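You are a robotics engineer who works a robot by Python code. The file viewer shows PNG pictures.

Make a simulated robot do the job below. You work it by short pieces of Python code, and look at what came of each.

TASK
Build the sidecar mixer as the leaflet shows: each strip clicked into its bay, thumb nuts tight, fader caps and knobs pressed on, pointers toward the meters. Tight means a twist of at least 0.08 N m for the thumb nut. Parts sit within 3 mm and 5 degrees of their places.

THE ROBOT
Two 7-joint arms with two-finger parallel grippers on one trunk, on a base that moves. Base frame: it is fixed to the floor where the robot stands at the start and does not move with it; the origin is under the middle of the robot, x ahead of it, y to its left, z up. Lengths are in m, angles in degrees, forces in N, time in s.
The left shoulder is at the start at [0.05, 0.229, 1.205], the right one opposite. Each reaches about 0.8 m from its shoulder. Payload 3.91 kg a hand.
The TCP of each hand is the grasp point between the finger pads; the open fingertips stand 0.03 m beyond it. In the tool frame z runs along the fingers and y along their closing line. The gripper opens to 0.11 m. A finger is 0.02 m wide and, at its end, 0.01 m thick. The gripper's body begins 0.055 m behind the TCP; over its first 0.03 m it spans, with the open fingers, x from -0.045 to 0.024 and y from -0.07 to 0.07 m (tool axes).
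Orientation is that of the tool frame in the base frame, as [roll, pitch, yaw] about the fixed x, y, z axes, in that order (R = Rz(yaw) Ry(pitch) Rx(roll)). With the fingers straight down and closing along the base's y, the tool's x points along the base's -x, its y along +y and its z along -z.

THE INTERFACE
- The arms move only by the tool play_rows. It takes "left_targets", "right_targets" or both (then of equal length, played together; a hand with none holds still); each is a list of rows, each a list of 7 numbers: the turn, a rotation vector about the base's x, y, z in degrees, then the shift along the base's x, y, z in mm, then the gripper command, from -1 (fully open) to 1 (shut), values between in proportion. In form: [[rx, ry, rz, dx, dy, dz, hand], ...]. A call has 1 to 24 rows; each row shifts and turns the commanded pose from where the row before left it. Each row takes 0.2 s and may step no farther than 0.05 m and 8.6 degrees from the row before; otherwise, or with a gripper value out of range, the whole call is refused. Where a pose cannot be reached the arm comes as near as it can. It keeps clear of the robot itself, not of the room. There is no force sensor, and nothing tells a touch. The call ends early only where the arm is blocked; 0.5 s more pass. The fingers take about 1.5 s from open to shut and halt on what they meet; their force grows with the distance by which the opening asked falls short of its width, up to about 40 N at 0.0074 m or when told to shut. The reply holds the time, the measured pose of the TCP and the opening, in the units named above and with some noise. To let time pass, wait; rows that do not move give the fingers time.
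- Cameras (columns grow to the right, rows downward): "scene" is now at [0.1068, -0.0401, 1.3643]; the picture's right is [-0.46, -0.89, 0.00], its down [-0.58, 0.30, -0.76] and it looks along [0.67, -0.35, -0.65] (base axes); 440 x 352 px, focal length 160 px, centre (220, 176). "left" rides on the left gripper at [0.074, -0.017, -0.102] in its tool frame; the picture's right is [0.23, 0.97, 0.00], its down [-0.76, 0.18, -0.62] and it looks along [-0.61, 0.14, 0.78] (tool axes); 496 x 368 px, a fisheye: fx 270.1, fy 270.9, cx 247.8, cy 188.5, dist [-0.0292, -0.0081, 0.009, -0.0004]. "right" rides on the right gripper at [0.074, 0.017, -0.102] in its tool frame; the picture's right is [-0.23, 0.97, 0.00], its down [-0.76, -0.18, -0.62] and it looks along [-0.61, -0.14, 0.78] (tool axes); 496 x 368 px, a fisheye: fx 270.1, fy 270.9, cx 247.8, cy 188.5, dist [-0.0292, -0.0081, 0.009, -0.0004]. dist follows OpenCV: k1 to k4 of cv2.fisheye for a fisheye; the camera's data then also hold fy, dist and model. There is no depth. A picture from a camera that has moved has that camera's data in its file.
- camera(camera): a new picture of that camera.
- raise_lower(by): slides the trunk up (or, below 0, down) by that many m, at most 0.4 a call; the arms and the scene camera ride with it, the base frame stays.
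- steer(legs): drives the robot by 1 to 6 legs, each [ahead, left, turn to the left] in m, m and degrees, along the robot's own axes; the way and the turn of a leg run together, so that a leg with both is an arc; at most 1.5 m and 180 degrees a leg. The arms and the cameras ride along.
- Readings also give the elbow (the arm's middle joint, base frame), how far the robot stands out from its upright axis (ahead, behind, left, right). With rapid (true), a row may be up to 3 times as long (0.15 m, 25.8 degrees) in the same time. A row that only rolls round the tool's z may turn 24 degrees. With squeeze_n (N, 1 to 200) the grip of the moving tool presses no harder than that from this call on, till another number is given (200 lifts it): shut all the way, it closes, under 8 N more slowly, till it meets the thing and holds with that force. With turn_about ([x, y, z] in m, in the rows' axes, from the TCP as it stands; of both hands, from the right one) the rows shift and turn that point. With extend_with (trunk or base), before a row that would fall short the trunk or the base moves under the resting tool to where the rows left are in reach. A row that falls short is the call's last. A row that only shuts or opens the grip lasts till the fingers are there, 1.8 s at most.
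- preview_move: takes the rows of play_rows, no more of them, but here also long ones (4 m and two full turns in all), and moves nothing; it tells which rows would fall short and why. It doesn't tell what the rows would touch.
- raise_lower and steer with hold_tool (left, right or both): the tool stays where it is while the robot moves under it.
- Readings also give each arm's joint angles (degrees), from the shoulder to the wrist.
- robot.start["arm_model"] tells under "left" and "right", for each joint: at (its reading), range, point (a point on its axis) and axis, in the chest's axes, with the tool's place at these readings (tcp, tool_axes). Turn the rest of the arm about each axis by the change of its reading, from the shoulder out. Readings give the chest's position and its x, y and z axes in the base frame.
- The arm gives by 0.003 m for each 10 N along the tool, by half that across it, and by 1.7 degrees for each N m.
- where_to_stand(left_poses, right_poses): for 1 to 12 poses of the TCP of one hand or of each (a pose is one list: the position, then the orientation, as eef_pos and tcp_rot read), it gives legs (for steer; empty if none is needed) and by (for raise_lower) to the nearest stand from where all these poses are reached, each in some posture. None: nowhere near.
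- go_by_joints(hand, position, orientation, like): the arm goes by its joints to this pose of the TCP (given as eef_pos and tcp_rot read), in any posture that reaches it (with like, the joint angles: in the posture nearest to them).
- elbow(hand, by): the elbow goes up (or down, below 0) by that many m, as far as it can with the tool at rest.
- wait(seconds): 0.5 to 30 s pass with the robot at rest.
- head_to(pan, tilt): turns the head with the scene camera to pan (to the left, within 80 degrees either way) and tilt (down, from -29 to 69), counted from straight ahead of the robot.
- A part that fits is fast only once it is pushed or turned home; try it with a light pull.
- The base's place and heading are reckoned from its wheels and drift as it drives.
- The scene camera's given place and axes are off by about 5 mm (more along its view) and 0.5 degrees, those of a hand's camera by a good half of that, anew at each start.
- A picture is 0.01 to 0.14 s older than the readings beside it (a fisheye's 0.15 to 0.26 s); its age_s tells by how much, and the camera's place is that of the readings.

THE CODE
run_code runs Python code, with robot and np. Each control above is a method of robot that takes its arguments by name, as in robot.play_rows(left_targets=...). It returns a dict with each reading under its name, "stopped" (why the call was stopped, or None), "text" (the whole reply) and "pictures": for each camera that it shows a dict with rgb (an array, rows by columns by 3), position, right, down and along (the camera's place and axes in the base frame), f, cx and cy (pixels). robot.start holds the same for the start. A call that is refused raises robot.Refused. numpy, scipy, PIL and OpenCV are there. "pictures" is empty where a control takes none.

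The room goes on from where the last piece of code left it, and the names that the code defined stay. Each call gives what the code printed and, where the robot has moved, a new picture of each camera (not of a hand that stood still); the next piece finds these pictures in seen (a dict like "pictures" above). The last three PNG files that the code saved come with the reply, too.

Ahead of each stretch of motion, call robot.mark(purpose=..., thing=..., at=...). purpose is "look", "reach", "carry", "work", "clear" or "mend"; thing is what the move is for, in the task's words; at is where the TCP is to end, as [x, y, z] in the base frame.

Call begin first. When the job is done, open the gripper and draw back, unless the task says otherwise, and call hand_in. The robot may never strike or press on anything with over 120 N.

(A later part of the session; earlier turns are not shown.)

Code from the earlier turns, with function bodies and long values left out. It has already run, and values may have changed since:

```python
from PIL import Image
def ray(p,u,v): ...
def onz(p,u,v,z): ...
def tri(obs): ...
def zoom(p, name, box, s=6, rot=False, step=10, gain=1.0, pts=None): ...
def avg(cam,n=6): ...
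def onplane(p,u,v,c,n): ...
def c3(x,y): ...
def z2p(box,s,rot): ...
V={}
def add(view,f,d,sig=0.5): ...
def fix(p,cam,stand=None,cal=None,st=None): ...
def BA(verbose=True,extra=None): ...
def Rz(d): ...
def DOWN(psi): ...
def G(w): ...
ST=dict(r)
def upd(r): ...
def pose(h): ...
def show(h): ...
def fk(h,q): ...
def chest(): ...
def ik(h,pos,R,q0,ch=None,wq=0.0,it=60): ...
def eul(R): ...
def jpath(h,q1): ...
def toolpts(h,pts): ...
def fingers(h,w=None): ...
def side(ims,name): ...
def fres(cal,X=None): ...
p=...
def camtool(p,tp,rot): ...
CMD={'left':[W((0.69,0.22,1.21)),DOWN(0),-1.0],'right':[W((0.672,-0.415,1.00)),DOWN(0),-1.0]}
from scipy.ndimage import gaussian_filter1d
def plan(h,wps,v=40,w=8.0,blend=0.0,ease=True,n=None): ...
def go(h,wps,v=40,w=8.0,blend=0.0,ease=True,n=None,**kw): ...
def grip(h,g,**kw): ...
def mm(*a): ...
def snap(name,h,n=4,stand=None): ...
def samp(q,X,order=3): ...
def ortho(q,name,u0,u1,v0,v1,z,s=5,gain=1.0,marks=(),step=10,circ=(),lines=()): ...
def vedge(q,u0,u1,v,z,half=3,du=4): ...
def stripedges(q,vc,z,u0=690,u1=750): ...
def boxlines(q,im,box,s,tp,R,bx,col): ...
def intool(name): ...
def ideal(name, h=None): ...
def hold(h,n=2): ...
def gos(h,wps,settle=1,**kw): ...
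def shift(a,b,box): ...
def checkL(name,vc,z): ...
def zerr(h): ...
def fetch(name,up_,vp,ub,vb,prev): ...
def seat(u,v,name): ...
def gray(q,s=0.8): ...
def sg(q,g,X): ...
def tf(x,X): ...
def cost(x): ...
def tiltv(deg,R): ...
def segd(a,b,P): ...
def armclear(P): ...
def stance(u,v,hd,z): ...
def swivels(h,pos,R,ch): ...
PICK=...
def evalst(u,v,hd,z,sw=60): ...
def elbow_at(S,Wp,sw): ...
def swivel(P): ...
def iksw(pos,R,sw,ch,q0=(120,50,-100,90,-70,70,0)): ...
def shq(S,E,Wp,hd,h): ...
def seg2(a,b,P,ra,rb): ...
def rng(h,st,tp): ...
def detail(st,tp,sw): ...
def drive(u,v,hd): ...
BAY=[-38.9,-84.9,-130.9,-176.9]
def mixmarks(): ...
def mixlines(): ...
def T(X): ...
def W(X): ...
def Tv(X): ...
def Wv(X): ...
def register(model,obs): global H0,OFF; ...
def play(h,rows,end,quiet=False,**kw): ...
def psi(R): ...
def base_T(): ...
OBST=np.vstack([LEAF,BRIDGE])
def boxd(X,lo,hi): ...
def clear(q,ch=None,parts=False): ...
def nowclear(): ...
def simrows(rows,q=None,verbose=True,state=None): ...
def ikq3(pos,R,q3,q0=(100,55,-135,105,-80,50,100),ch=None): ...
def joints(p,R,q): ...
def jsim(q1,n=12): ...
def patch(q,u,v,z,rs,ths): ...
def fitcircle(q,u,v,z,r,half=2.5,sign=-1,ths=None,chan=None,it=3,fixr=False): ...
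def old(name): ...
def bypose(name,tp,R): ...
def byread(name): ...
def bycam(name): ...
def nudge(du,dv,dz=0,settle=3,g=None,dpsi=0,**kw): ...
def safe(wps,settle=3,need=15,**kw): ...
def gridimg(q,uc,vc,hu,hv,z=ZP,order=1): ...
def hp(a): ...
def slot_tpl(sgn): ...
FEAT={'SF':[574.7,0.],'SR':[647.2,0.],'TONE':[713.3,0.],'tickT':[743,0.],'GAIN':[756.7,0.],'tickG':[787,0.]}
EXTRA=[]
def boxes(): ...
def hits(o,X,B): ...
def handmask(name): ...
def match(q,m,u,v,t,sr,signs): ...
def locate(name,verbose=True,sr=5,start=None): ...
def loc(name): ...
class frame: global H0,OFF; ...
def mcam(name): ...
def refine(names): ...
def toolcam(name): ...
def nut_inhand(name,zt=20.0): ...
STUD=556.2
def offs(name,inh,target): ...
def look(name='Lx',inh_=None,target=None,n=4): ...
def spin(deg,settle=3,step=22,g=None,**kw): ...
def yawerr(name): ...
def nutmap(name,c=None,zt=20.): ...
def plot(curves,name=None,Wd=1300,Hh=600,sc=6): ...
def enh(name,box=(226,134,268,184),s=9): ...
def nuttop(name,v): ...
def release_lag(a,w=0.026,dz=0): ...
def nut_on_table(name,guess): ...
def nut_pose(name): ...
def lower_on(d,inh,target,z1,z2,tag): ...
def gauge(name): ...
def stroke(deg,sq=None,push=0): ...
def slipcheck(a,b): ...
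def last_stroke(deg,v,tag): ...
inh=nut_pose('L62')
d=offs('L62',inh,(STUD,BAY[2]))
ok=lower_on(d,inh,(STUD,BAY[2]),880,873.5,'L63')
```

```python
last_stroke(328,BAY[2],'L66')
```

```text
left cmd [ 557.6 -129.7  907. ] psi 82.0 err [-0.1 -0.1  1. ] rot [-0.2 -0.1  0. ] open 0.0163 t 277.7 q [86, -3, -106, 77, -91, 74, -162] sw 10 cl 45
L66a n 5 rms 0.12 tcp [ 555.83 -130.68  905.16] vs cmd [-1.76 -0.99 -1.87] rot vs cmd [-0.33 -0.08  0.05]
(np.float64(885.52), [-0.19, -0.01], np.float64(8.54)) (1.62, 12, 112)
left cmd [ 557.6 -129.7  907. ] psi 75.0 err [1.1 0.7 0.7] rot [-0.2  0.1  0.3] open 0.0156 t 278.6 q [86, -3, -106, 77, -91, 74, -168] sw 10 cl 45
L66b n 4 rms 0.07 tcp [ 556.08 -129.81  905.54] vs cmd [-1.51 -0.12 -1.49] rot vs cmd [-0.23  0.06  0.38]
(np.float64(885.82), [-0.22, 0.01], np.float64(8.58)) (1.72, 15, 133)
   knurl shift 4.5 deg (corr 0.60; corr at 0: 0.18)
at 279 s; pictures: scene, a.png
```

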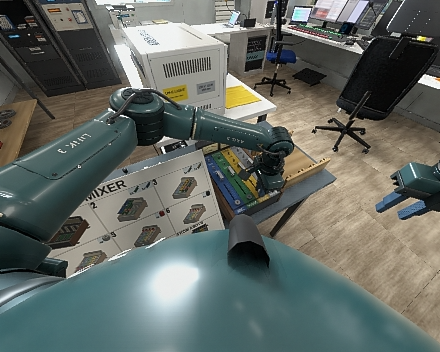

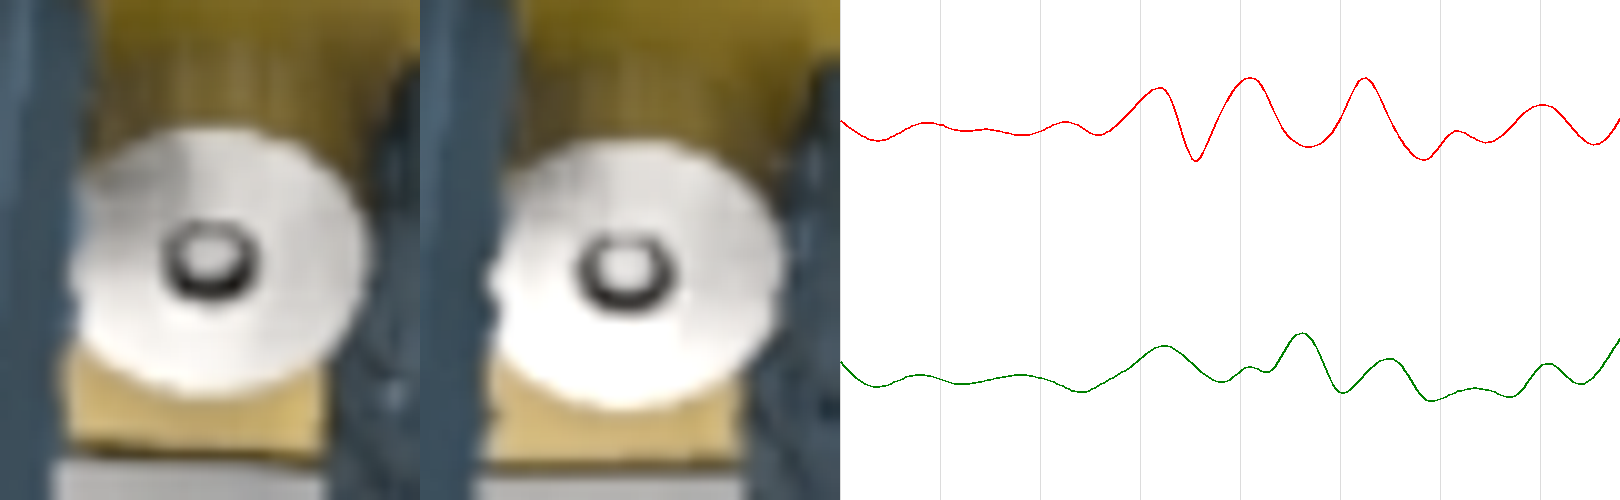

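```python
for n,v in (('L44',BAY[1]),('L45',BAY[1]),('L46',BAY[1]),('L57',BAY[0]),('L58a',BAY[0]),('L58b',BAY[0]),('L66a',BAY[2]),('L66b',BAY[2])):
    try: print(n,round(psi(V[n][0]['cmd'][1])),nuttop(n,v),gauge(n))
    except Exception as e: print(n,e)
def side_un(name,v,z0=874,z1=884):
    q=loc(name); ps=75
    th=np.radians(np.arange(ps-70,ps+70,0.25)); zs=np.arange(z1,z0,-0.05)
    Z,TH=np.meshgrid(zs,th,indexing='ij'); X=np.stack([STUD-0.2+8.65*np.cos(TH),v+8.65*np.sin(TH),Z],-1)
    a=samp(q,W(X.reshape(-1,3)/1e3).reshape(X.shape)); return a
A=[side_un(n,BAY[2]) for n in('L66a','L66b')]
ims=[]
for a in A:
    g=a.mean(-1); g=g-gaussian_filter1d(g,30,axis=1); ims.append(np.clip(128+g*18,0,255).astype(np.uint8))
Image.fromarray(np.vstack(ims)).resize((1120,800)).save('a.png')
```

```text
L44 75 (np.float64(885.36), [-0.43, 0.02], np.float64(8.64)) (2.16, 17, 140)
L45 'loc'
L46 75 (np.float64(885.43), [-0.42, 0.02], np.float64(8.67)) (1.62, 14, 135)
L57 75 (np.float64(885.89), [-0.81, 0.04], np.float64(8.71)) (1.84, 8, 145)
L58a 82 (np.float64(885.27), [-1.39, -0.1], np.float64(8.72)) (1.64, 10, 121)
L58b 75 (np.float64(885.64), [-0.59, 0.03], np.float64(8.63)) (1.78, 13, 144)
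L66a 82 (np.float64(885.52), [-0.19, -0.01], np.float64(8.54)) (1.62, 12, 112)
L66b 75 (np.float64(885.82), [-0.22, 0.01], np.float64(8.58)) (1.72, 15, 133)
at 279 s; pictures: a.png
```

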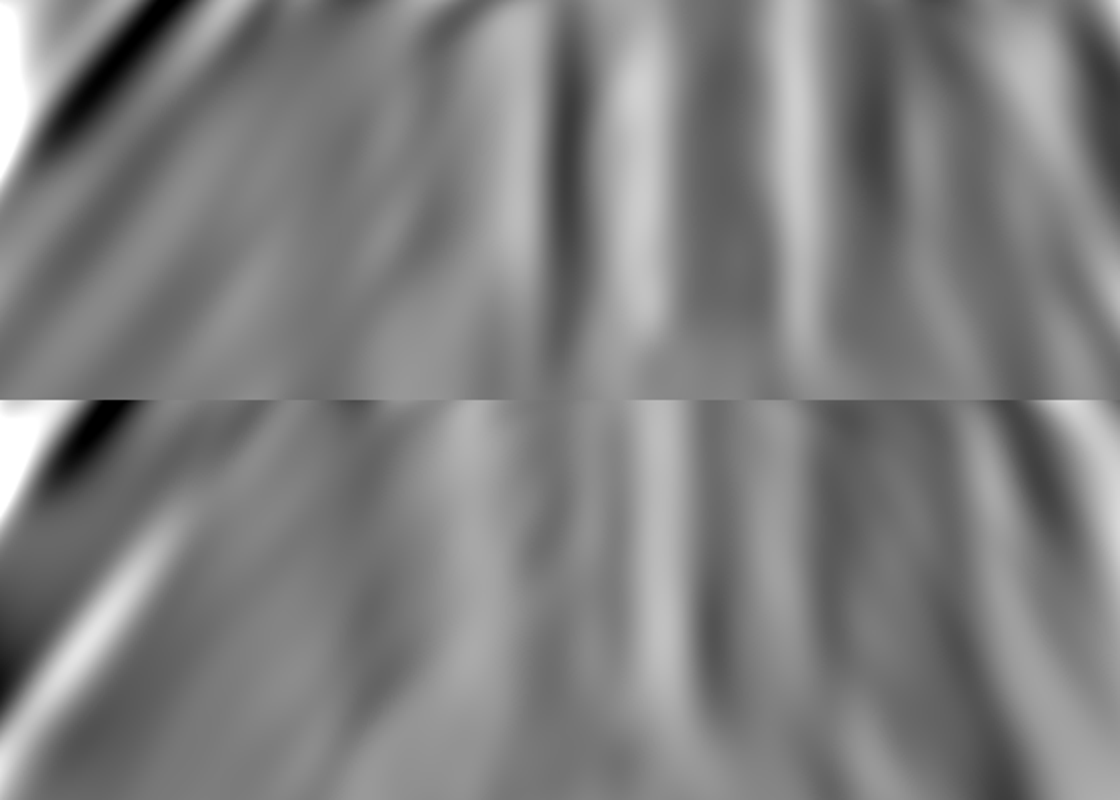

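```python
g=G(0.026)
play('left',[[0,0,0,0,0,0,g]],[CMD['left'][0],CMD['left'][1],g],quiet=True)
spin(94,settle=0,step=23.5,quiet=True)
grip('left',1.0,quiet=True,squeeze_n=25); assert ST['left_opening']>0.0145
spin(-87,step=23.5); look('L67a',n=12); print(nuttop('L67a',BAY[2]),gauge('L67a'))
spin(-7); look('L67b',n=12); print(nuttop('L67b',BAY[2]),gauge('L67b')); slipcheck('L67a','L67b')
A=[side_un(n,BAY[2]) for n in('L66a','L66b','L67a','L67b')]
ims=[]
for a in A:
    g=a.mean(-1); g=g-gaussian_filter1d(g,30,axis=1); ims.append(np.clip(128+g*18,0,255).astype(np.uint8))
Image.fromarray(np.vstack(ims)).resize((1120,1000)).save('b.png')
```

```text
left cmd [ 557.6 -129.7  907. ] psi 82.0 err [-0.1 -0.7  0.4] rot [0.  0.3 0.1] open 0.016 t 282.8 q [86, -3, -106, 77, -90, 74, -162] sw 10 cl 47
L67a n 5 rms 0.10 tcp [ 555.95 -130.68  905.91] vs cmd [-1.64 -0.99 -1.12] rot vs cmd [-0.04  0.26  0.26]
(np.float64(886.11), [-0.16, -0.01], np.float64(8.57)) (1.58, 14, 110)
left cmd [ 557.6 -129.7  907. ] psi 75.0 err [-0.2 -1.1  0.3] rot [0.1 0.2 0. ] open 0.016 t 283.7 q [86, -3, -105, 77, -90, 74, -169] sw 9 cl 46
L67b n 4 rms 0.18 tcp [ 555.85 -131.18  905.49] vs cmd [-1.74 -1.49 -1.54] rot vs cmd [0.08 0.17 0.12]
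(np.float64(885.62), [-0.23, 0.01], np.float64(8.54)) (2.16, 15, 132)
   knurl shift 6.0 deg (corr 0.89; corr at 0: -0.26)
at 284 s; pictures: scene, a.png, b.png
```

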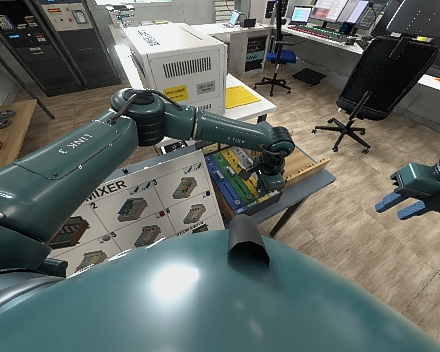

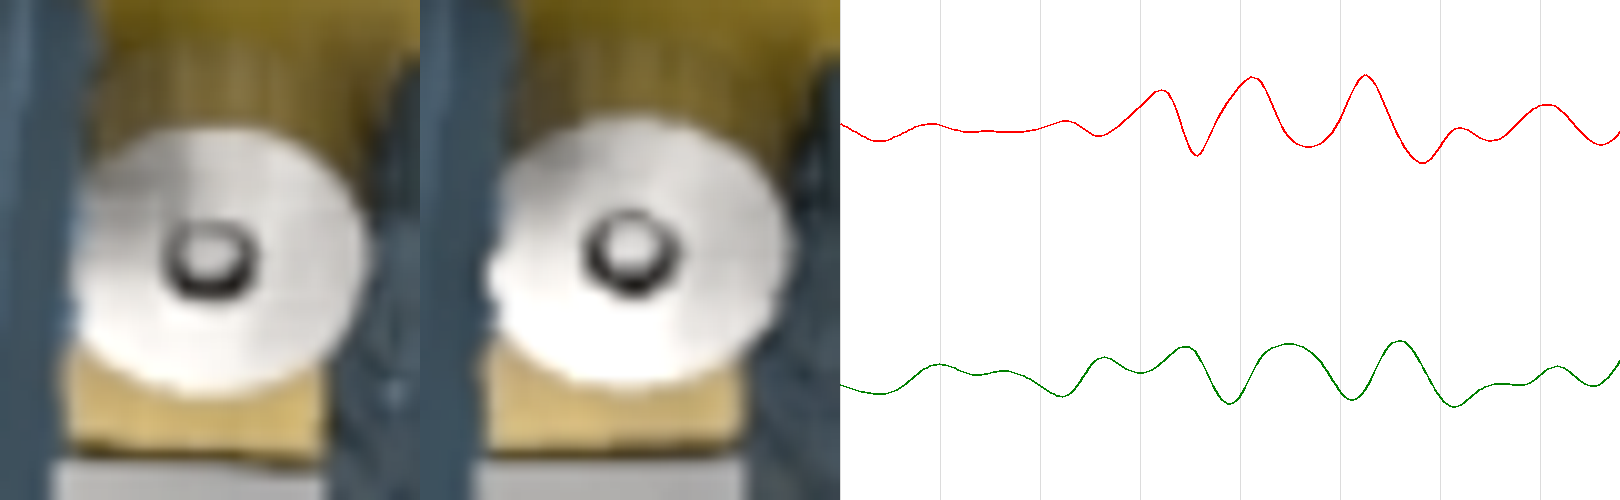

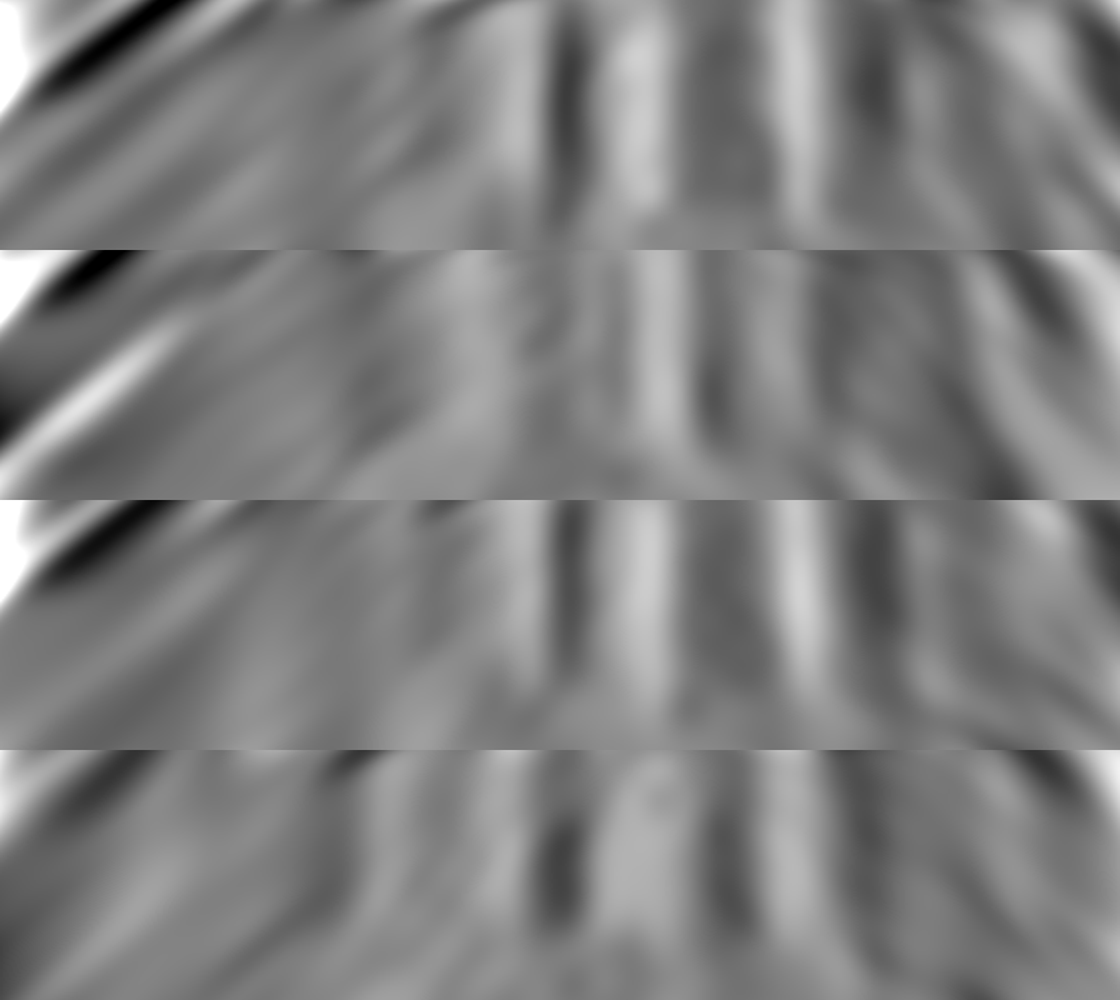

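```python
EXTRA.append(((STUD-9,BAY[2]-9,872),(STUD+9,BAY[2]+9,886)))
print(ST['stands out'],base_T(),ST['trunk travel left (down, up)'])
TG={k:(*v,832) for k,v in PICK.items() if k not in('n1','n2','n3')}
for i,v in enumerate(BAY): TG['g%d'%(i+1)]=(773.4,v,912); TG['t%d'%(i+1)]=(730,v,912); TG['f%d'%(i+1)]=(609,v,908)
TG['s4']=(556,BAY[3],907)
for st in [(.267,.19,-35.7,1.205),(.27,.12,-38,1.205),(.27,.05,-42,1.205),(.27,.02,-42,1.205),(.27,.0,-45,1.205),(.27,-.02,-40,1.205)]:
    print(st); print('  '+'; '.join('%s %s'%(k,rng('left',st,t)) for k,t in TG.items()))
```

```text
[0.485, 0.295, 0.295, 0.601] (array([0.26704512, 0.18982546]), -35.697249372772255) [-0.425, 0.078]
(0.267, 0.19, -35.7, 1.205)
  n4 far 683; r1 L557 sw-5..50 cl91; r2 L427 sw0..40 cl64; r3 far 724; k1 L544 sw0..45 cl92; k2 L454 sw-20..85 cl128; k3 L486 sw0..85 cl138; k4 L475 sw0..45 cl104; c1 L429 sw-20..85 cl107; c2 L411 sw0..85 cl98; c3 L528 sw-5..45 cl98; c4 L543 sw-5..50 cl97; r4 L516 sw-20..85 cl131; g1 L519 sw-15..50 cl90; t1 L493 sw-15..50 cl62; f1 L434 sw0..55 cl46; g2 L554 sw-20..50 cl88; t2 L529 sw-15..55 cl74; f2 L475 sw-5..60 cl73; g3 L591 sw-20..50 cl72; t3 L568 sw-15..55 cl77; f3 L517 sw-5..55 cl90; g4 far 629; t4 far 607; f4 L560 sw-15..40 cl83; s4 L547 sw-15..30 cl87
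(0.27, 0.12, -38, 1.205)
  n4 far 628; r1 L518 sw-5..45 cl101; r2 L386 sw0..85 cl64; r3 far 666; k1 L532 sw0..85 cl122; k2 L451 sw5..85 cl129; k3 L470 sw5..85 cl143; k4 L437 sw0..85 cl107; c1 L439 sw10..85 cl104; c2 L405 sw15..85 cl99; c3 L504 sw0..85 cl133; c4 L511 sw-5..85 cl131; r4 L521 sw5..85 cl128; g1 L458 sw-15..45 cl96; t1 L429 sw-15..45 cl66; f1 L363 sw0..50 cl46; g2 L491 sw-15..50 cl106; t2 L463 sw-15..50 cl86; f2 L403 sw0..55 cl77; g3 L525 sw-20..50 cl112; t3 L499 sw-15..50 cl102; f3 L444 sw-5..55 cl103; g4 L561 sw-20..50 cl108; t4 L537 sw-15..50 cl109; f4 L486 sw-10..55 cl124; s4 L471 sw-5..60 cl148
(0.27, 0.05, -42, 1.205)
  n4 L573 sw-10..50 cl80; r1 L486 sw0..85 cl113; r2 L356 sw5..85 cl65; r3 far 608; k1 L532 sw5..85 cl121; k2 L463 sw15..85 cl125; k3 L466 sw5..85 cl142; k4 L409 sw5..85 cl113; c1 L464 sw20..85 cl98; c2 L415 sw20..85 cl96; c3 L490 sw5..85 cl135; c4 L488 sw0..85 cl136; r4 L538 sw10..85 cl120; g1 L399 sw-15..85 cl101; t1 L366 sw-10..35 cl66; f1 L291 sw0..40 cl43; g2 L427 sw-15..40 cl112; t2 L396 sw-15..40 cl90; f2 L328 sw-5..45 cl75; g3 L458 sw-15..45 cl128; t3 L429 sw-15..45 cl114; f3 L367 sw-10..50 cl110; g4 L491 sw-20..50 cl140; t4 L464 sw-15..50 cl137; f4 L407 sw-15..55 cl143; s4 L391 sw-10..60 cl165
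(0.27, 0.02, -42, 1.205)
  n4 L559 sw-10..50 cl80; r1 L481 sw0..85 cl113; r2 L352 sw10..85 cl65; r3 L592 sw-15..50 cl65; k1 L539 sw5..85 cl118; k2 L473 sw15..85 cl122; k3 L472 sw10..85 cl141; k4 L406 sw5..85 cl113; c1 L479 sw25..85 cl94; c2 L425 sw20..85 cl94; c3 L492 sw5..85 cl135; c4 L487 sw0..85 cl136; r4 L550 sw10..85 cl114; g1 L383 sw-10..85 cl102; t1 L349 sw-10..85 cl69; f1 L268 sw0..35 cl40; g2 L409 sw-15..40 cl113; t2 L376 sw-15..40 cl91; f2 L303 sw-5..40 cl72; g3 L437 sw-15..45 cl132; t3 L407 sw-15..45 cl117; f3 L341 sw-10..45 cl107; g4 L469 sw-15..45 cl140; t4 L441 sw-15..45 cl138; f4 L381 sw-10..50 cl142; s4 L363 sw-10..55 cl164
(0.27, 0.0, -45, 1.205)
  n4 L539 sw-10..45 cl80; r1 L471 sw0..85 cl113; r2 L345 sw15..85 cl66; r3 L571 sw-10..50 cl83; k1 L541 sw5..85 cl117; k2 L480 sw15..85 cl120; k3 L474 sw10..85 cl140; k4 L399 sw5..85 cl115; c1 L490 sw25..30 cl22; c2 L432 sw25..85 cl92; c3 L490 sw5..85 cl134; c4 L480 sw5..85 cl136; r4 L559 sw10..85 cl109; g1 L363 sw-10..85 cl103; t1 L327 sw-10..85 cl69; f1 L243 sw0..30 cl36; g2 L386 sw-15..85 cl126; t2 L353 sw-15..85 cl102; f2 L276 sw-5..35 cl68; g3 L413 sw-15..40 cl133; t3 L382 sw-15..40 cl117; f3 L313 sw-10..45 cl110; g4 L443 sw-15..45 cl140; t4 L414 sw-15..45 cl144; f4 L352 sw-15..50 cl148; s4 L334 sw-10..55 cl169
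(0.27, -0.02, -40, 1.205)
  n4 L548 sw-5..50 cl80; r1 L482 sw0..85 cl113; r2 L355 sw15..85 cl64; r3 L579 sw-10..50 cl77; k1 L552 sw5..85 cl112; k2 L491 sw15..85 cl115; k3 L485 sw10..85 cl137; k4 L410 sw10..85 cl111; c1 L501 sw25..85 cl87; c2 L443 sw25..85 cl89; c3 L501 sw5..85 cl134; c4 L491 sw5..85 cl136; r4 L570 sw10..85 cl101; g1 L371 sw-10..85 cl102; t1 L335 sw-10..85 cl69; f1 L248 sw0..30 cl36; g2 L394 sw-10..85 cl125; t2 L360 sw-10..35 cl88; f2 L280 sw0..40 cl72; g3 L420 sw-15..40 cl130; t3 L388 sw-15..40 cl115; f3 L316 sw-10..45 cl109; g4 L449 sw-15..45 cl140; t4 L420 sw-15..45 cl142; f4 L354 sw-10..50 cl146; s4 L334 sw-10..55 cl169
at 284 s; pictures: none, as the robot has not moved
```

```python
snap('S30','scene',6)
p=V['S30'][0]
print([k for k in V if k.startswith('S')], [ (k,(T(V[k][0]['position'])*1e3).round()) for k in V if k.startswith('S')])
zoom(p,'a.png',(110,10,440,260),s=4,step=20)
zoom(V['S20'][0],'b.png',(60,0,390,250),s=4,step=20)
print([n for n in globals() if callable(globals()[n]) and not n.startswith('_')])
print(OBST.shape,OBST.min(0),OBST.max(0), T(np.array(ST['right_elbow'])))
```

```text
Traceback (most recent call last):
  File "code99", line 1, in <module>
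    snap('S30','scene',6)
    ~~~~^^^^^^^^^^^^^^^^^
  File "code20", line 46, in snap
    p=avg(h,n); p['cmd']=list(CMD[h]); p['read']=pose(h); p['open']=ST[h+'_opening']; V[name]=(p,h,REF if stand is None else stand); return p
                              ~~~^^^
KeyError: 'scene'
at 284 s; pictures: none, as the robot has not moved
```

```python
p=avg('scene',6); SC30=p
print([ (k,(T(V[k][0]['position'])*1e3).round()) for k in V if k.startswith('S')],(T(p['position'])*1e3).round())
zoom(p,'a.png',(110,10,440,260),s=4,step=20)
zoom(V['S20'][0],'b.png',(60,0,390,250),s=4,step=20)
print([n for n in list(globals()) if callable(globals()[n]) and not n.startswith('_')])
print(OBST.shape,OBST.min(0),OBST.max(0), T(np.array(ST['right_elbow'])))
```

```text
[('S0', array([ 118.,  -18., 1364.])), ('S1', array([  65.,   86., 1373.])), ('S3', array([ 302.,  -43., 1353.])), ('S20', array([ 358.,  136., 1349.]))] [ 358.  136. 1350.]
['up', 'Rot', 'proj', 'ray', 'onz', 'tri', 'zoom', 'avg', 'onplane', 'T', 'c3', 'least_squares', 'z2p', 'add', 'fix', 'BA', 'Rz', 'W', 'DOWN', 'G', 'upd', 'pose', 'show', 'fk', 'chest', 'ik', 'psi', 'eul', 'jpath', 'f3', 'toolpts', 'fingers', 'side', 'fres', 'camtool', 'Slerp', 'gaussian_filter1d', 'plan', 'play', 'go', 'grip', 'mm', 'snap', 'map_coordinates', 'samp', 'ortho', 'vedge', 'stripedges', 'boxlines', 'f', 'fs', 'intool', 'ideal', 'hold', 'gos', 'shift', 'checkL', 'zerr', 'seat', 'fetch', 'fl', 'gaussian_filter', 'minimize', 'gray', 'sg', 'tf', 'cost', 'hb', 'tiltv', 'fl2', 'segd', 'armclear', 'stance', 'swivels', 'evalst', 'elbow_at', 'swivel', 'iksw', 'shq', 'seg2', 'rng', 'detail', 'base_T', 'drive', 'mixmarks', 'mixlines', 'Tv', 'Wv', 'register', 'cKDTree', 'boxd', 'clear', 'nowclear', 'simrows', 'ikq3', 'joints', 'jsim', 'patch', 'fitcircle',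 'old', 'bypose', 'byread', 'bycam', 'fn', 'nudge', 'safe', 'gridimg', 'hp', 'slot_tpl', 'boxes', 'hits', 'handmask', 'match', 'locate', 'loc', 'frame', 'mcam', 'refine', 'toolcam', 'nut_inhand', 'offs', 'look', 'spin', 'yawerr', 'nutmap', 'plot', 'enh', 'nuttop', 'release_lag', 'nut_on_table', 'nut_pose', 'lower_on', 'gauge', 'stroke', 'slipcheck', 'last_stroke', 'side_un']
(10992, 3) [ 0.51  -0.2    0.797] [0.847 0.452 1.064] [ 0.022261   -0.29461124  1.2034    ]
at 284 s; pictures: a.png, b.png
```

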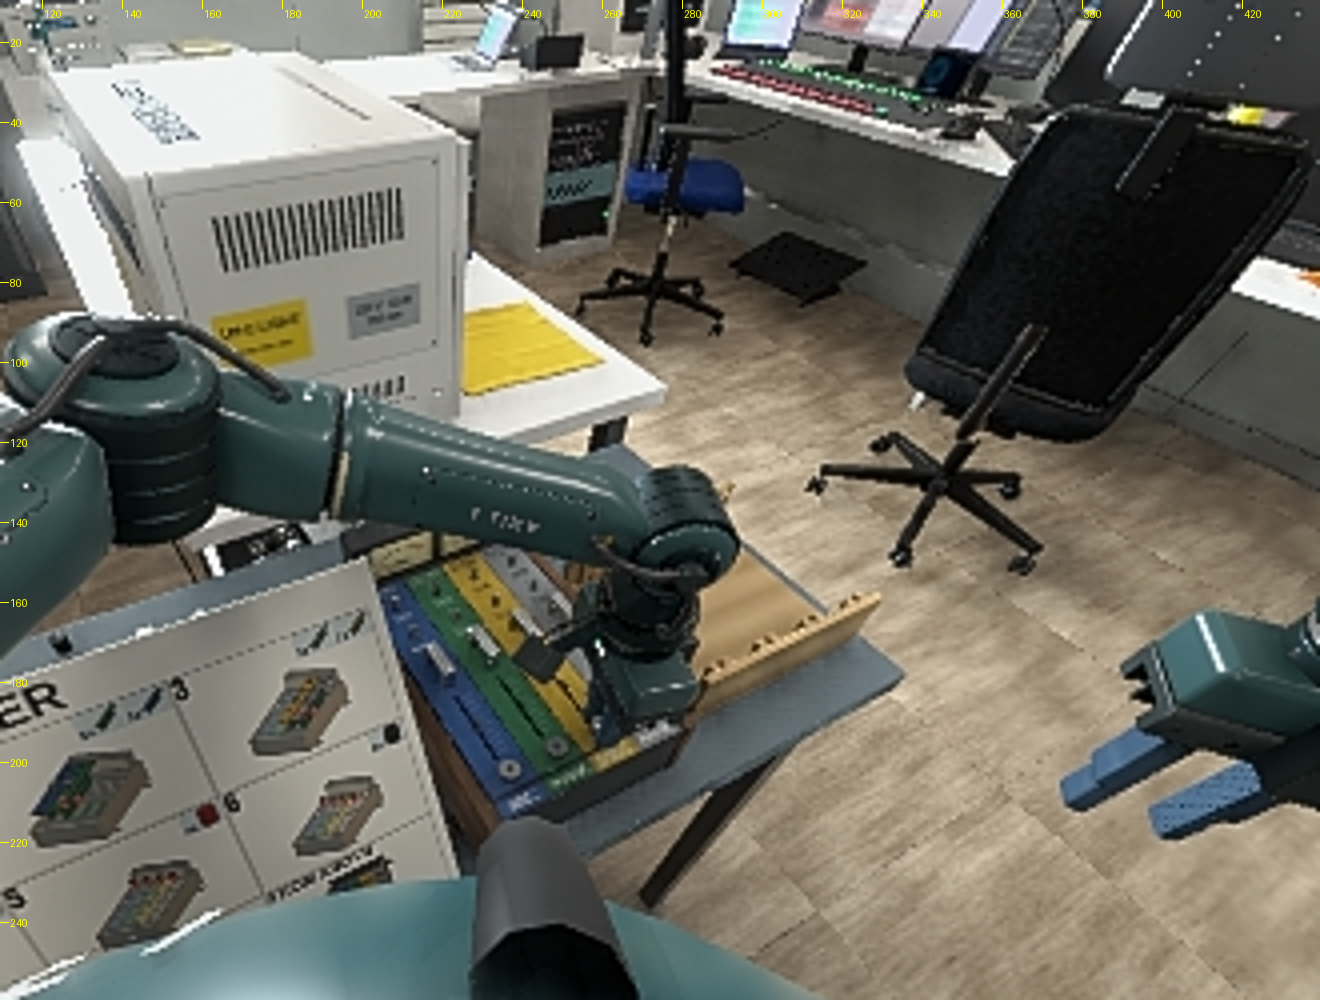

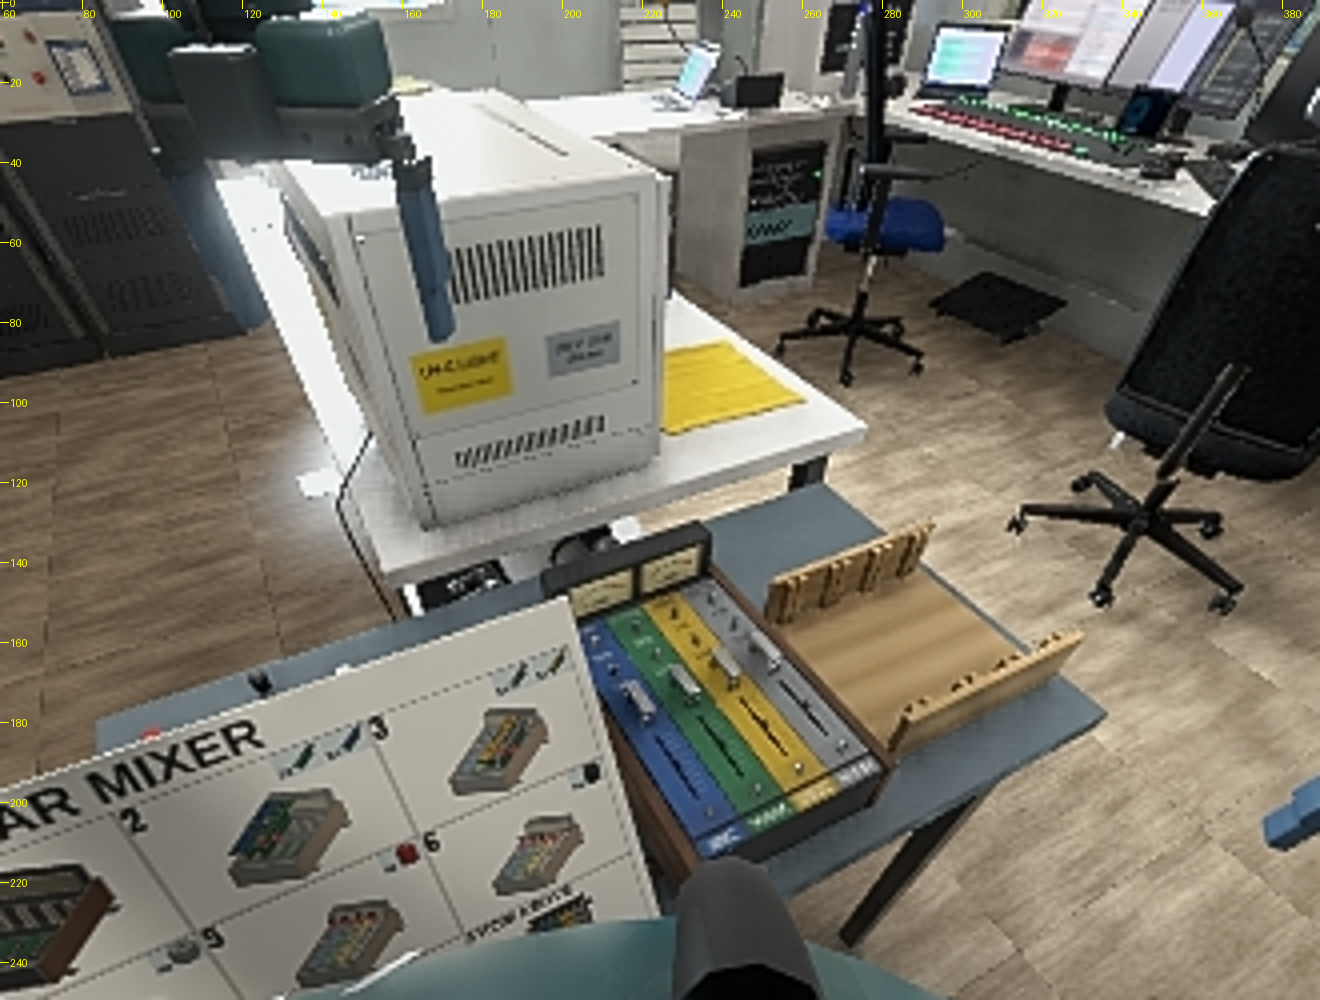

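```python
p=SC30
for z in (0.72,0.8,0.88): print(z,[(T(onz(p,x,y,z))*1e3).round()[:2] for x,y in((166,131),(223,114),(155,143),(275,106))])
print('chair',[(T(onz(p,x,y,0.03))*1e3).round()[:2] for x,y in((313,130),(334,149),(365,151),(345,130))])
def chest_at(u,v,hd):
    c0,A0=chest(); b,h0=base_T(); R=Rz(hd-h0); cb=T(c0)-np.r_[b,0]
    return W(np.r_[u,v,0]+R.apply(cb)), R.as_matrix()@A0
chB=chest_at(.27,.02,-42)
def opts(p,ps,ch=None,q3s=(-140,-125,-110,-95,-80,-60),q0=(90,20,-110,80,-90,70,60)):
    for q3 in q3s:
        q=ikq3(W(mm(*p)),DOWN(ps),q3,q0=q0,ch=ch); c=clear(q,ch); cc,A=ch or chest(); e=np.linalg.norm(A@fk('left',q)[0]+cc-W(mm(*p)))
        print('  ',np.round(q).astype(int).tolist(),'cl %.0f %s sw %.0f err %.1f'%(*c,e*1e3))
for nm,p,ps in (('n4',(917,-108,828.5),0),('r3',(927,-158,830),0),('s4',(556,-177,907),20),('g4',(773,-177,910),90),('f1',(609,-39,905),-90)):
    print(nm); opts(p,ps,chB)
print([ (j['range']) for j in robot.start['arm_model']['left']['joints']] if 'joints' in robot.start['arm_model']['left'] else robot.start['arm_model']['left'].keys())
```

```text
0.72 [array([1283.,   46.]), array([1290., -375.]), array([1199.,  137.]), array([1204., -780.])]
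0.8 [array([1166.,   57.]), array([1171., -310.]), array([1092.,  137.]), array([1097., -664.])]
0.88 [array([1049.,   69.]), array([1053., -245.]), array([985., 136.]), array([ 989., -548.])]
chair [array([ 1394., -1830.]), array([ 1004., -1760.]), array([  808., -2060.]), array([ 1192., -2215.])]
n4
   [90, 30, -140, 54, -55, 52, 53] cl 25 body sw 47 err 0.0
   [85, 34, -125, 54, -69, 58, 57] cl 25 body sw 33 err 0.0
   [79, 37, -110, 54, -81, 63, 59] cl 25 body sw 20 err 0.0
   [72, 38, -95, 54, -92, 69, 59] cl 25 body sw 8 err 0.0
   [65, 37, -80, 54, -103, 74, 58] cl 20 upper sw -4 err 0.0
   [57, 35, -60, 54, -117, 82, 56] cl -7 upper sw -21 err 0.0
r3
   [84, 19, -140, 34, -46, 59, 47] cl 35 body sw 50 err 0.0
   [81, 22, -125, 34, -61, 62, 50] cl 35 body sw 35 err 0.0
   [77, 24, -110, 34, -75, 66, 52] cl 35 body sw 21 err 0.0
   [73, 25, -95, 34, -89, 70, 52] cl 30 upper sw 7 err 0.0
   [69, 24, -80, 34, -102, 74, 52] cl 17 upper sw -7 err 0.0
   [63, 23, -60, 34, -119, 80, 50] cl -2 upper sw -25 err 0.0
s4
   [117, 3, -140, 114, -78, 37, 155] cl 129 cam sw 51 err 0.0
   [103, 16, -125, 114, -91, 56, 157] cl 119 fore sw 29 err 0.0
   [89, 23, -110, 114, -100, 72, 155] cl 75 fore sw 11 err 0.0
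   [74, 26, -95, 114, -108, 85, 152] cl 30 fore sw -5 err 0.0
   [60, 25, -80, 114, -116, 98, 147] cl -16 upper sw -21 err 0.0
   [41, 19, -60, 114, -131, 114, 136] cl -47 upper sw -44 err 0.0
g4
   [108, 25, -140, 87, -66, 51, 178] cl 4 fing sw 43 err 0.0
   [100, 32, -125, 87, -79, 61, 181] cl 4 fing sw 28 err 0.0
   [90, 36, -110, 87, -89, 70, 182] cl 4 fing sw 15 err 0.0
   [80, 38, -95, 87, -97, 79, 182] cl 4 fing sw 3 err 0.0
   [70, 38, -80, 87, -106, 87, 180] cl 4 fing sw -9 err 0.0
   [57, 34, -60, 87, -118, 98, 176] cl -8 upper sw -26 err 0.0
f1
   [110, 42, -140, 135, -106, 54, 44] cl 19 body sw 31 err 0.0
   [97, 50, -125, 135, -109, 66, 39] cl 19 body sw 18 err 0.0
   [84, 54, -110, 135, -111, 75, 36] cl 14 fore sw 7 err 0.0
   [70, 56, -95, 135, -114, 83, 33] cl 5 fore sw -1 err 0.0
   [56, 56, -80, 135, -116, 90, 29] cl -5 fore sw -10 err 0.0
   [38, 52, -60, 135, -121, 100, 24] cl -30 fore sw -23 err 0.0
dict_keys(['at', 'range', 'point', 'axis', 'slides', 'tcp', 'tool_axes'])
at 284 s; pictures: none, as the robot has not moved
```

```python
robot.mark(purpose='clear',thing='thumb nut',at=W(mm(560,-130,940)).tolist())
grip('left',G(0.032),quiet=True)
wps=[(mm(560,-129,935),DOWN(-275),None),(mm(640,-90,975),DOWN(-220),None),(mm(750,10,990),DOWN(-150),None)]
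safe(wps,v=[15,30,30],w=8.4,blend=0.8,settle=0,need=15)
robot.mark(purpose='reach',thing='thumb nut',at=W(mm(917,-108,828.5)).tolist())
drive(.27,.02,-42)
snap('L70','left',6)
ortho(byread('L70'),'a.png',540,860,-260,20,872,s=3,step=20,marks=[(u,v+dv) for v in BAY for u,dv in FEAT.values()])
```

```text
sim 18 rows: min clear 21 (body) at row 12; end sw 13 q [97, 32, -105, 90, -84, 79, -57]; max ik err 0.0000
left cmd [750.  10. 990.] psi -150.0 err [ 1.6 -1.4  0.3] rot [ 0.1  0.  -0.1] open 0.0319 t 288.8 q [98, 31, -106, 90, -83, 78, -57] sw 13 cl 46
base (array([0.26904575, 0.02156495]), -41.89724937277225) chest [0.27083358 0.01944512 1.2082    ] None
left T [ 733.4 -212.7  990.9] rot [-180.    -0.1 -156.5] open 0.0319 q [97.9, 31.0, -106.2, 89.8, -82.9, 78.0, -57.5] elb [ 761.   80. 1241.] t 290.6 stop None
right T [ 270.9 -470.3 1031.2] rot [180.    0.  -57.3] open 0.0344 q [60.4, 87.2, -57.0, 126.6, -89.1, 93.5, 54.4] elb [ -28. -436. 1204.] t 290.6 stop None
at 291 s; pictures: scene, right, left, a.png
```

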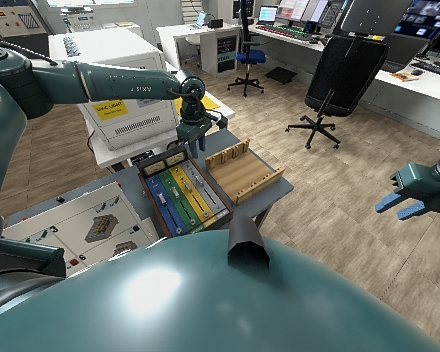

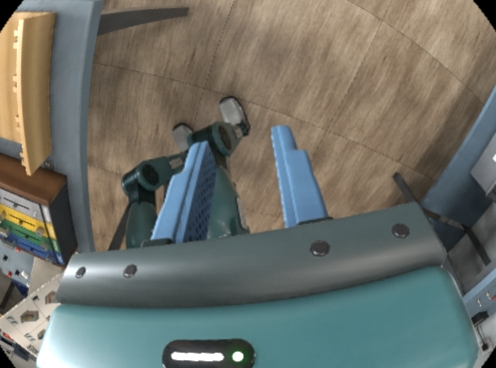

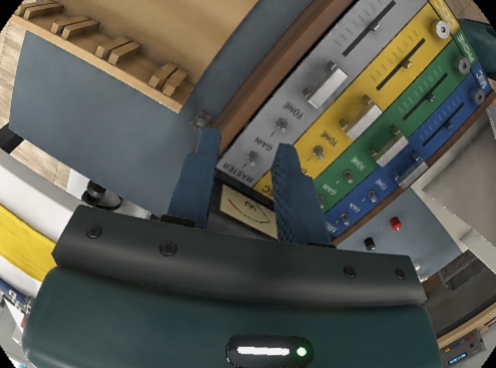

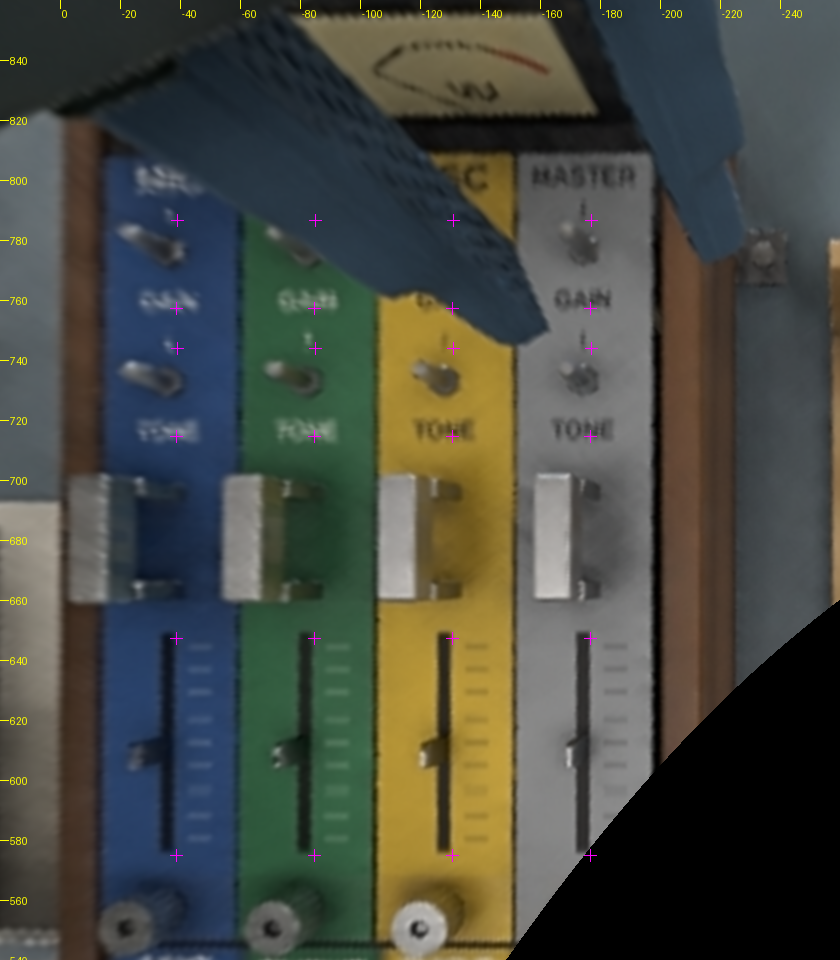

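```python
def rereg(name,sr=8):
    tp,R=locate(name,sr=sr); t0,R0=V[name][0]['read']; yaw=np.degrees((R0*R.inv()).as_rotvec())[2]
    a=T(tp)[:2]*1e3; b=T(t0)[:2]*1e3; d=Rz(yaw).apply([100,0,0])[:2]
    register([a,a+[100,0]],[b,b+d]); print('base',base_T())
rereg('L70')
locate('L70')
print(psi(CMD['left'][1]))
wps=[(mm(830,-165,985),DOWN(-95),None),(mm(905,-115,965),DOWN(-45),None),(mm(917,-108,915),DOWN(-20),None)]
rows,end=plan('left',wps,v=[30,30,20],w=8.4,blend=0.8); o=simrows(rows); print([(round(x[0]),x[1],int(x[4][6])) for x in o])
```

```text
L70 n 16 rms 0.28 tcp [ 729.9  -215.23  989.07] vs cmd [-3.51 -2.52 -1.83] rot vs cmd [ 0.34 -0.46 -0.15]
H0 -14.348479704580749 OFF [-0.00009452  0.00699491  0.        ] res [[0.0, 0.0], [-0.0, 0.0]]
base (array([0.26616664, 0.02029941]), -42.05152029541925)
L70 n 16 rms 0.27 tcp [ 729.87 -215.23  989.07] vs cmd [-0.03 -0.01 -1.83] rot vs cmd [ 0.34 -0.46 -0.  ]
-156.65152029541926
sim 18 rows: min clear 12 (fing) at row 12; end sw 20 q [91, 42, -114, 64, -79, 70, 42]; max ik err 0.0000
[(68, 'fing', -54), (52, 'fing', -48), (37, 'fing', -42), (29, 'fing', -37), (27, 'fing', -31), (27, 'fing', -25), (26, 'fing', -20), (25, 'fing', -14), (22, 'fing', -8), (19, 'fing', -3), (16, 'fing', 2), (13, 'fing', 7), (12, 'fing', 13), (21, 'fing', 18), (30, 'fing', 25), (37, 'fing', 32), (44, 'fing', 39), (44, 'body', 42)]
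at 291 s; pictures: none, as the robot has not moved
```

```python
wps=[(mm(830,-165,992),DOWN(-100),None),(mm(900,-120,985),DOWN(-60),None),(mm(917,-108,930),DOWN(-28),None),(mm(917,-108,872),DOWN(-10),None)]
safe(wps,v=[30,30,25,20],w=8.4,blend=0.8,need=15)
snap('L71','left',6)
ortho(ideal('L71'),'a.png',840,990,-200,-40,809.5,s=6,step=10)
Image.fromarray(np.asarray(V['L71'][0]['rgb']).astype(np.uint8)).resize((992,736),Image.BICUBIC).save('b.png')
```

```text
sim 20 rows: min clear 23 (body) at row 18; end sw 22 q [86, 39, -115, 60, -79, 65, 51]; max ik err 0.0000
left cmd [ 917. -108.  872.] psi -10.0 err [ 0.  -3.1  1.5] rot [-0.2  0.   0. ] open 0.0319 t 295.3 q [85, 39, -113, 60, -79, 66, 51] sw 21 cl 21
at 295 s; pictures: scene, left, a.png, b.png
```

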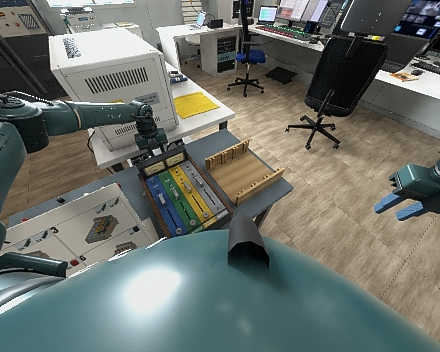

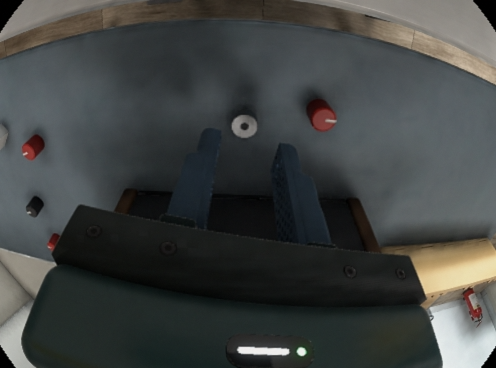

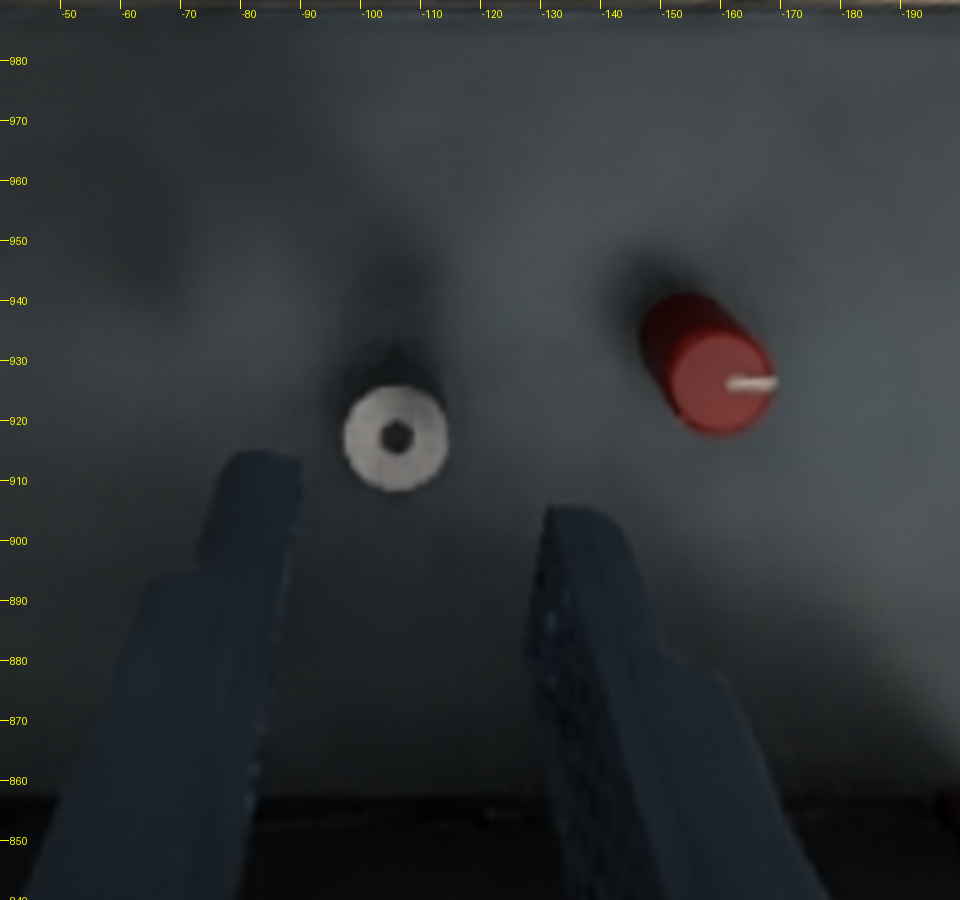

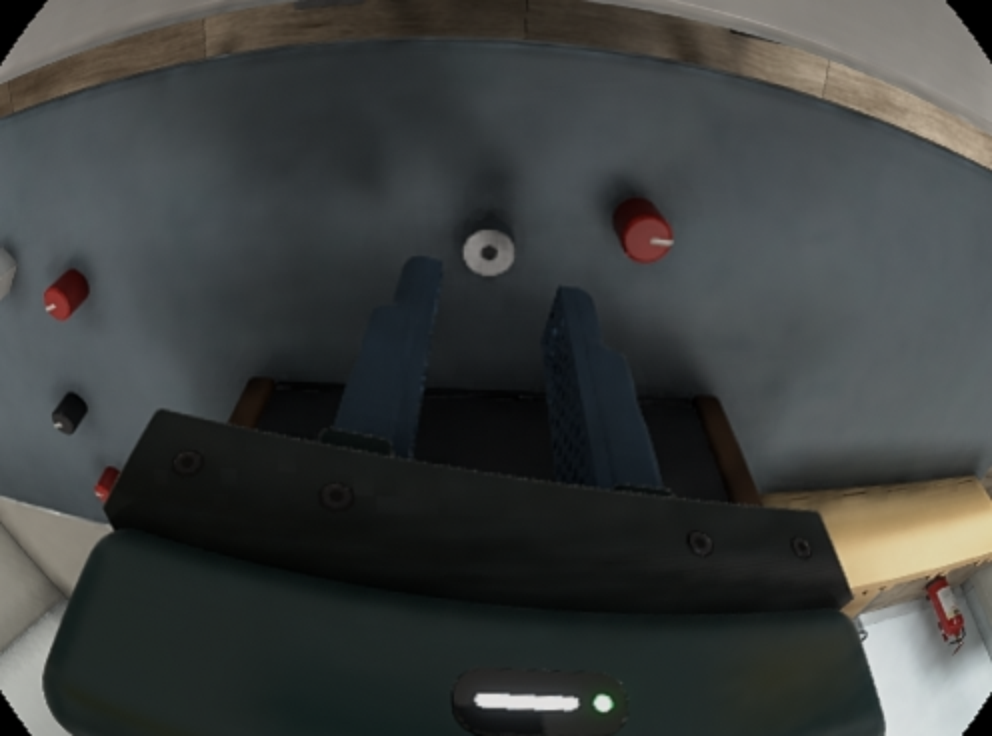

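```python
c=nut_on_table('L71',(917,-106))
safe([(mm(c[0],c[1]-0.5,850),DOWN(-5),None),(mm(c[0],c[1]-0.5,828.8),None,None)],v=[14,10],settle=2,need=12)
grip('left',1.0,squeeze_n=25)
snap('L72','left',6)
try: nut_pose('L72')
except Exception as e: print(e)
Image.fromarray(np.asarray(V['L72'][0]['rgb']).astype(np.uint8)).resize((992,736),Image.BICUBIC).save('b.png')
```

```text
nut [ 917.01 -106.07    8.69    0.09] [ 917.05 -106.21    2.72    0.05]
sim 5 rows: min clear 23 (body) at row 0; end sw 23 q [80, 37, -113, 54, -79, 62, 53]; max ik err 0.0000
left cmd [ 917.  -106.6  828.8] psi -5.0 err [-2.2 -0.9  2.2] rot [-0.2  0.  -0.3] open 0.0319 t 297.0 q [81, 38, -113, 56, -79, 62, 54] sw 23 cl 22
left cmd [ 917.  -106.6  828.8] psi -5.0 err [-2.2 -0.8  2.2] rot [-0.2  0.  -0.3] open 0.0161 t 298.1 q [81, 38, -113, 56, -79, 62, 54] sw 23 cl 23
   nut in hand [ 4.02 -0.67  5.75  0.06] [ 3.61 -0.54  3.09  0.17] zt 11.0
at 298 s; pictures: scene, left, b.png
```

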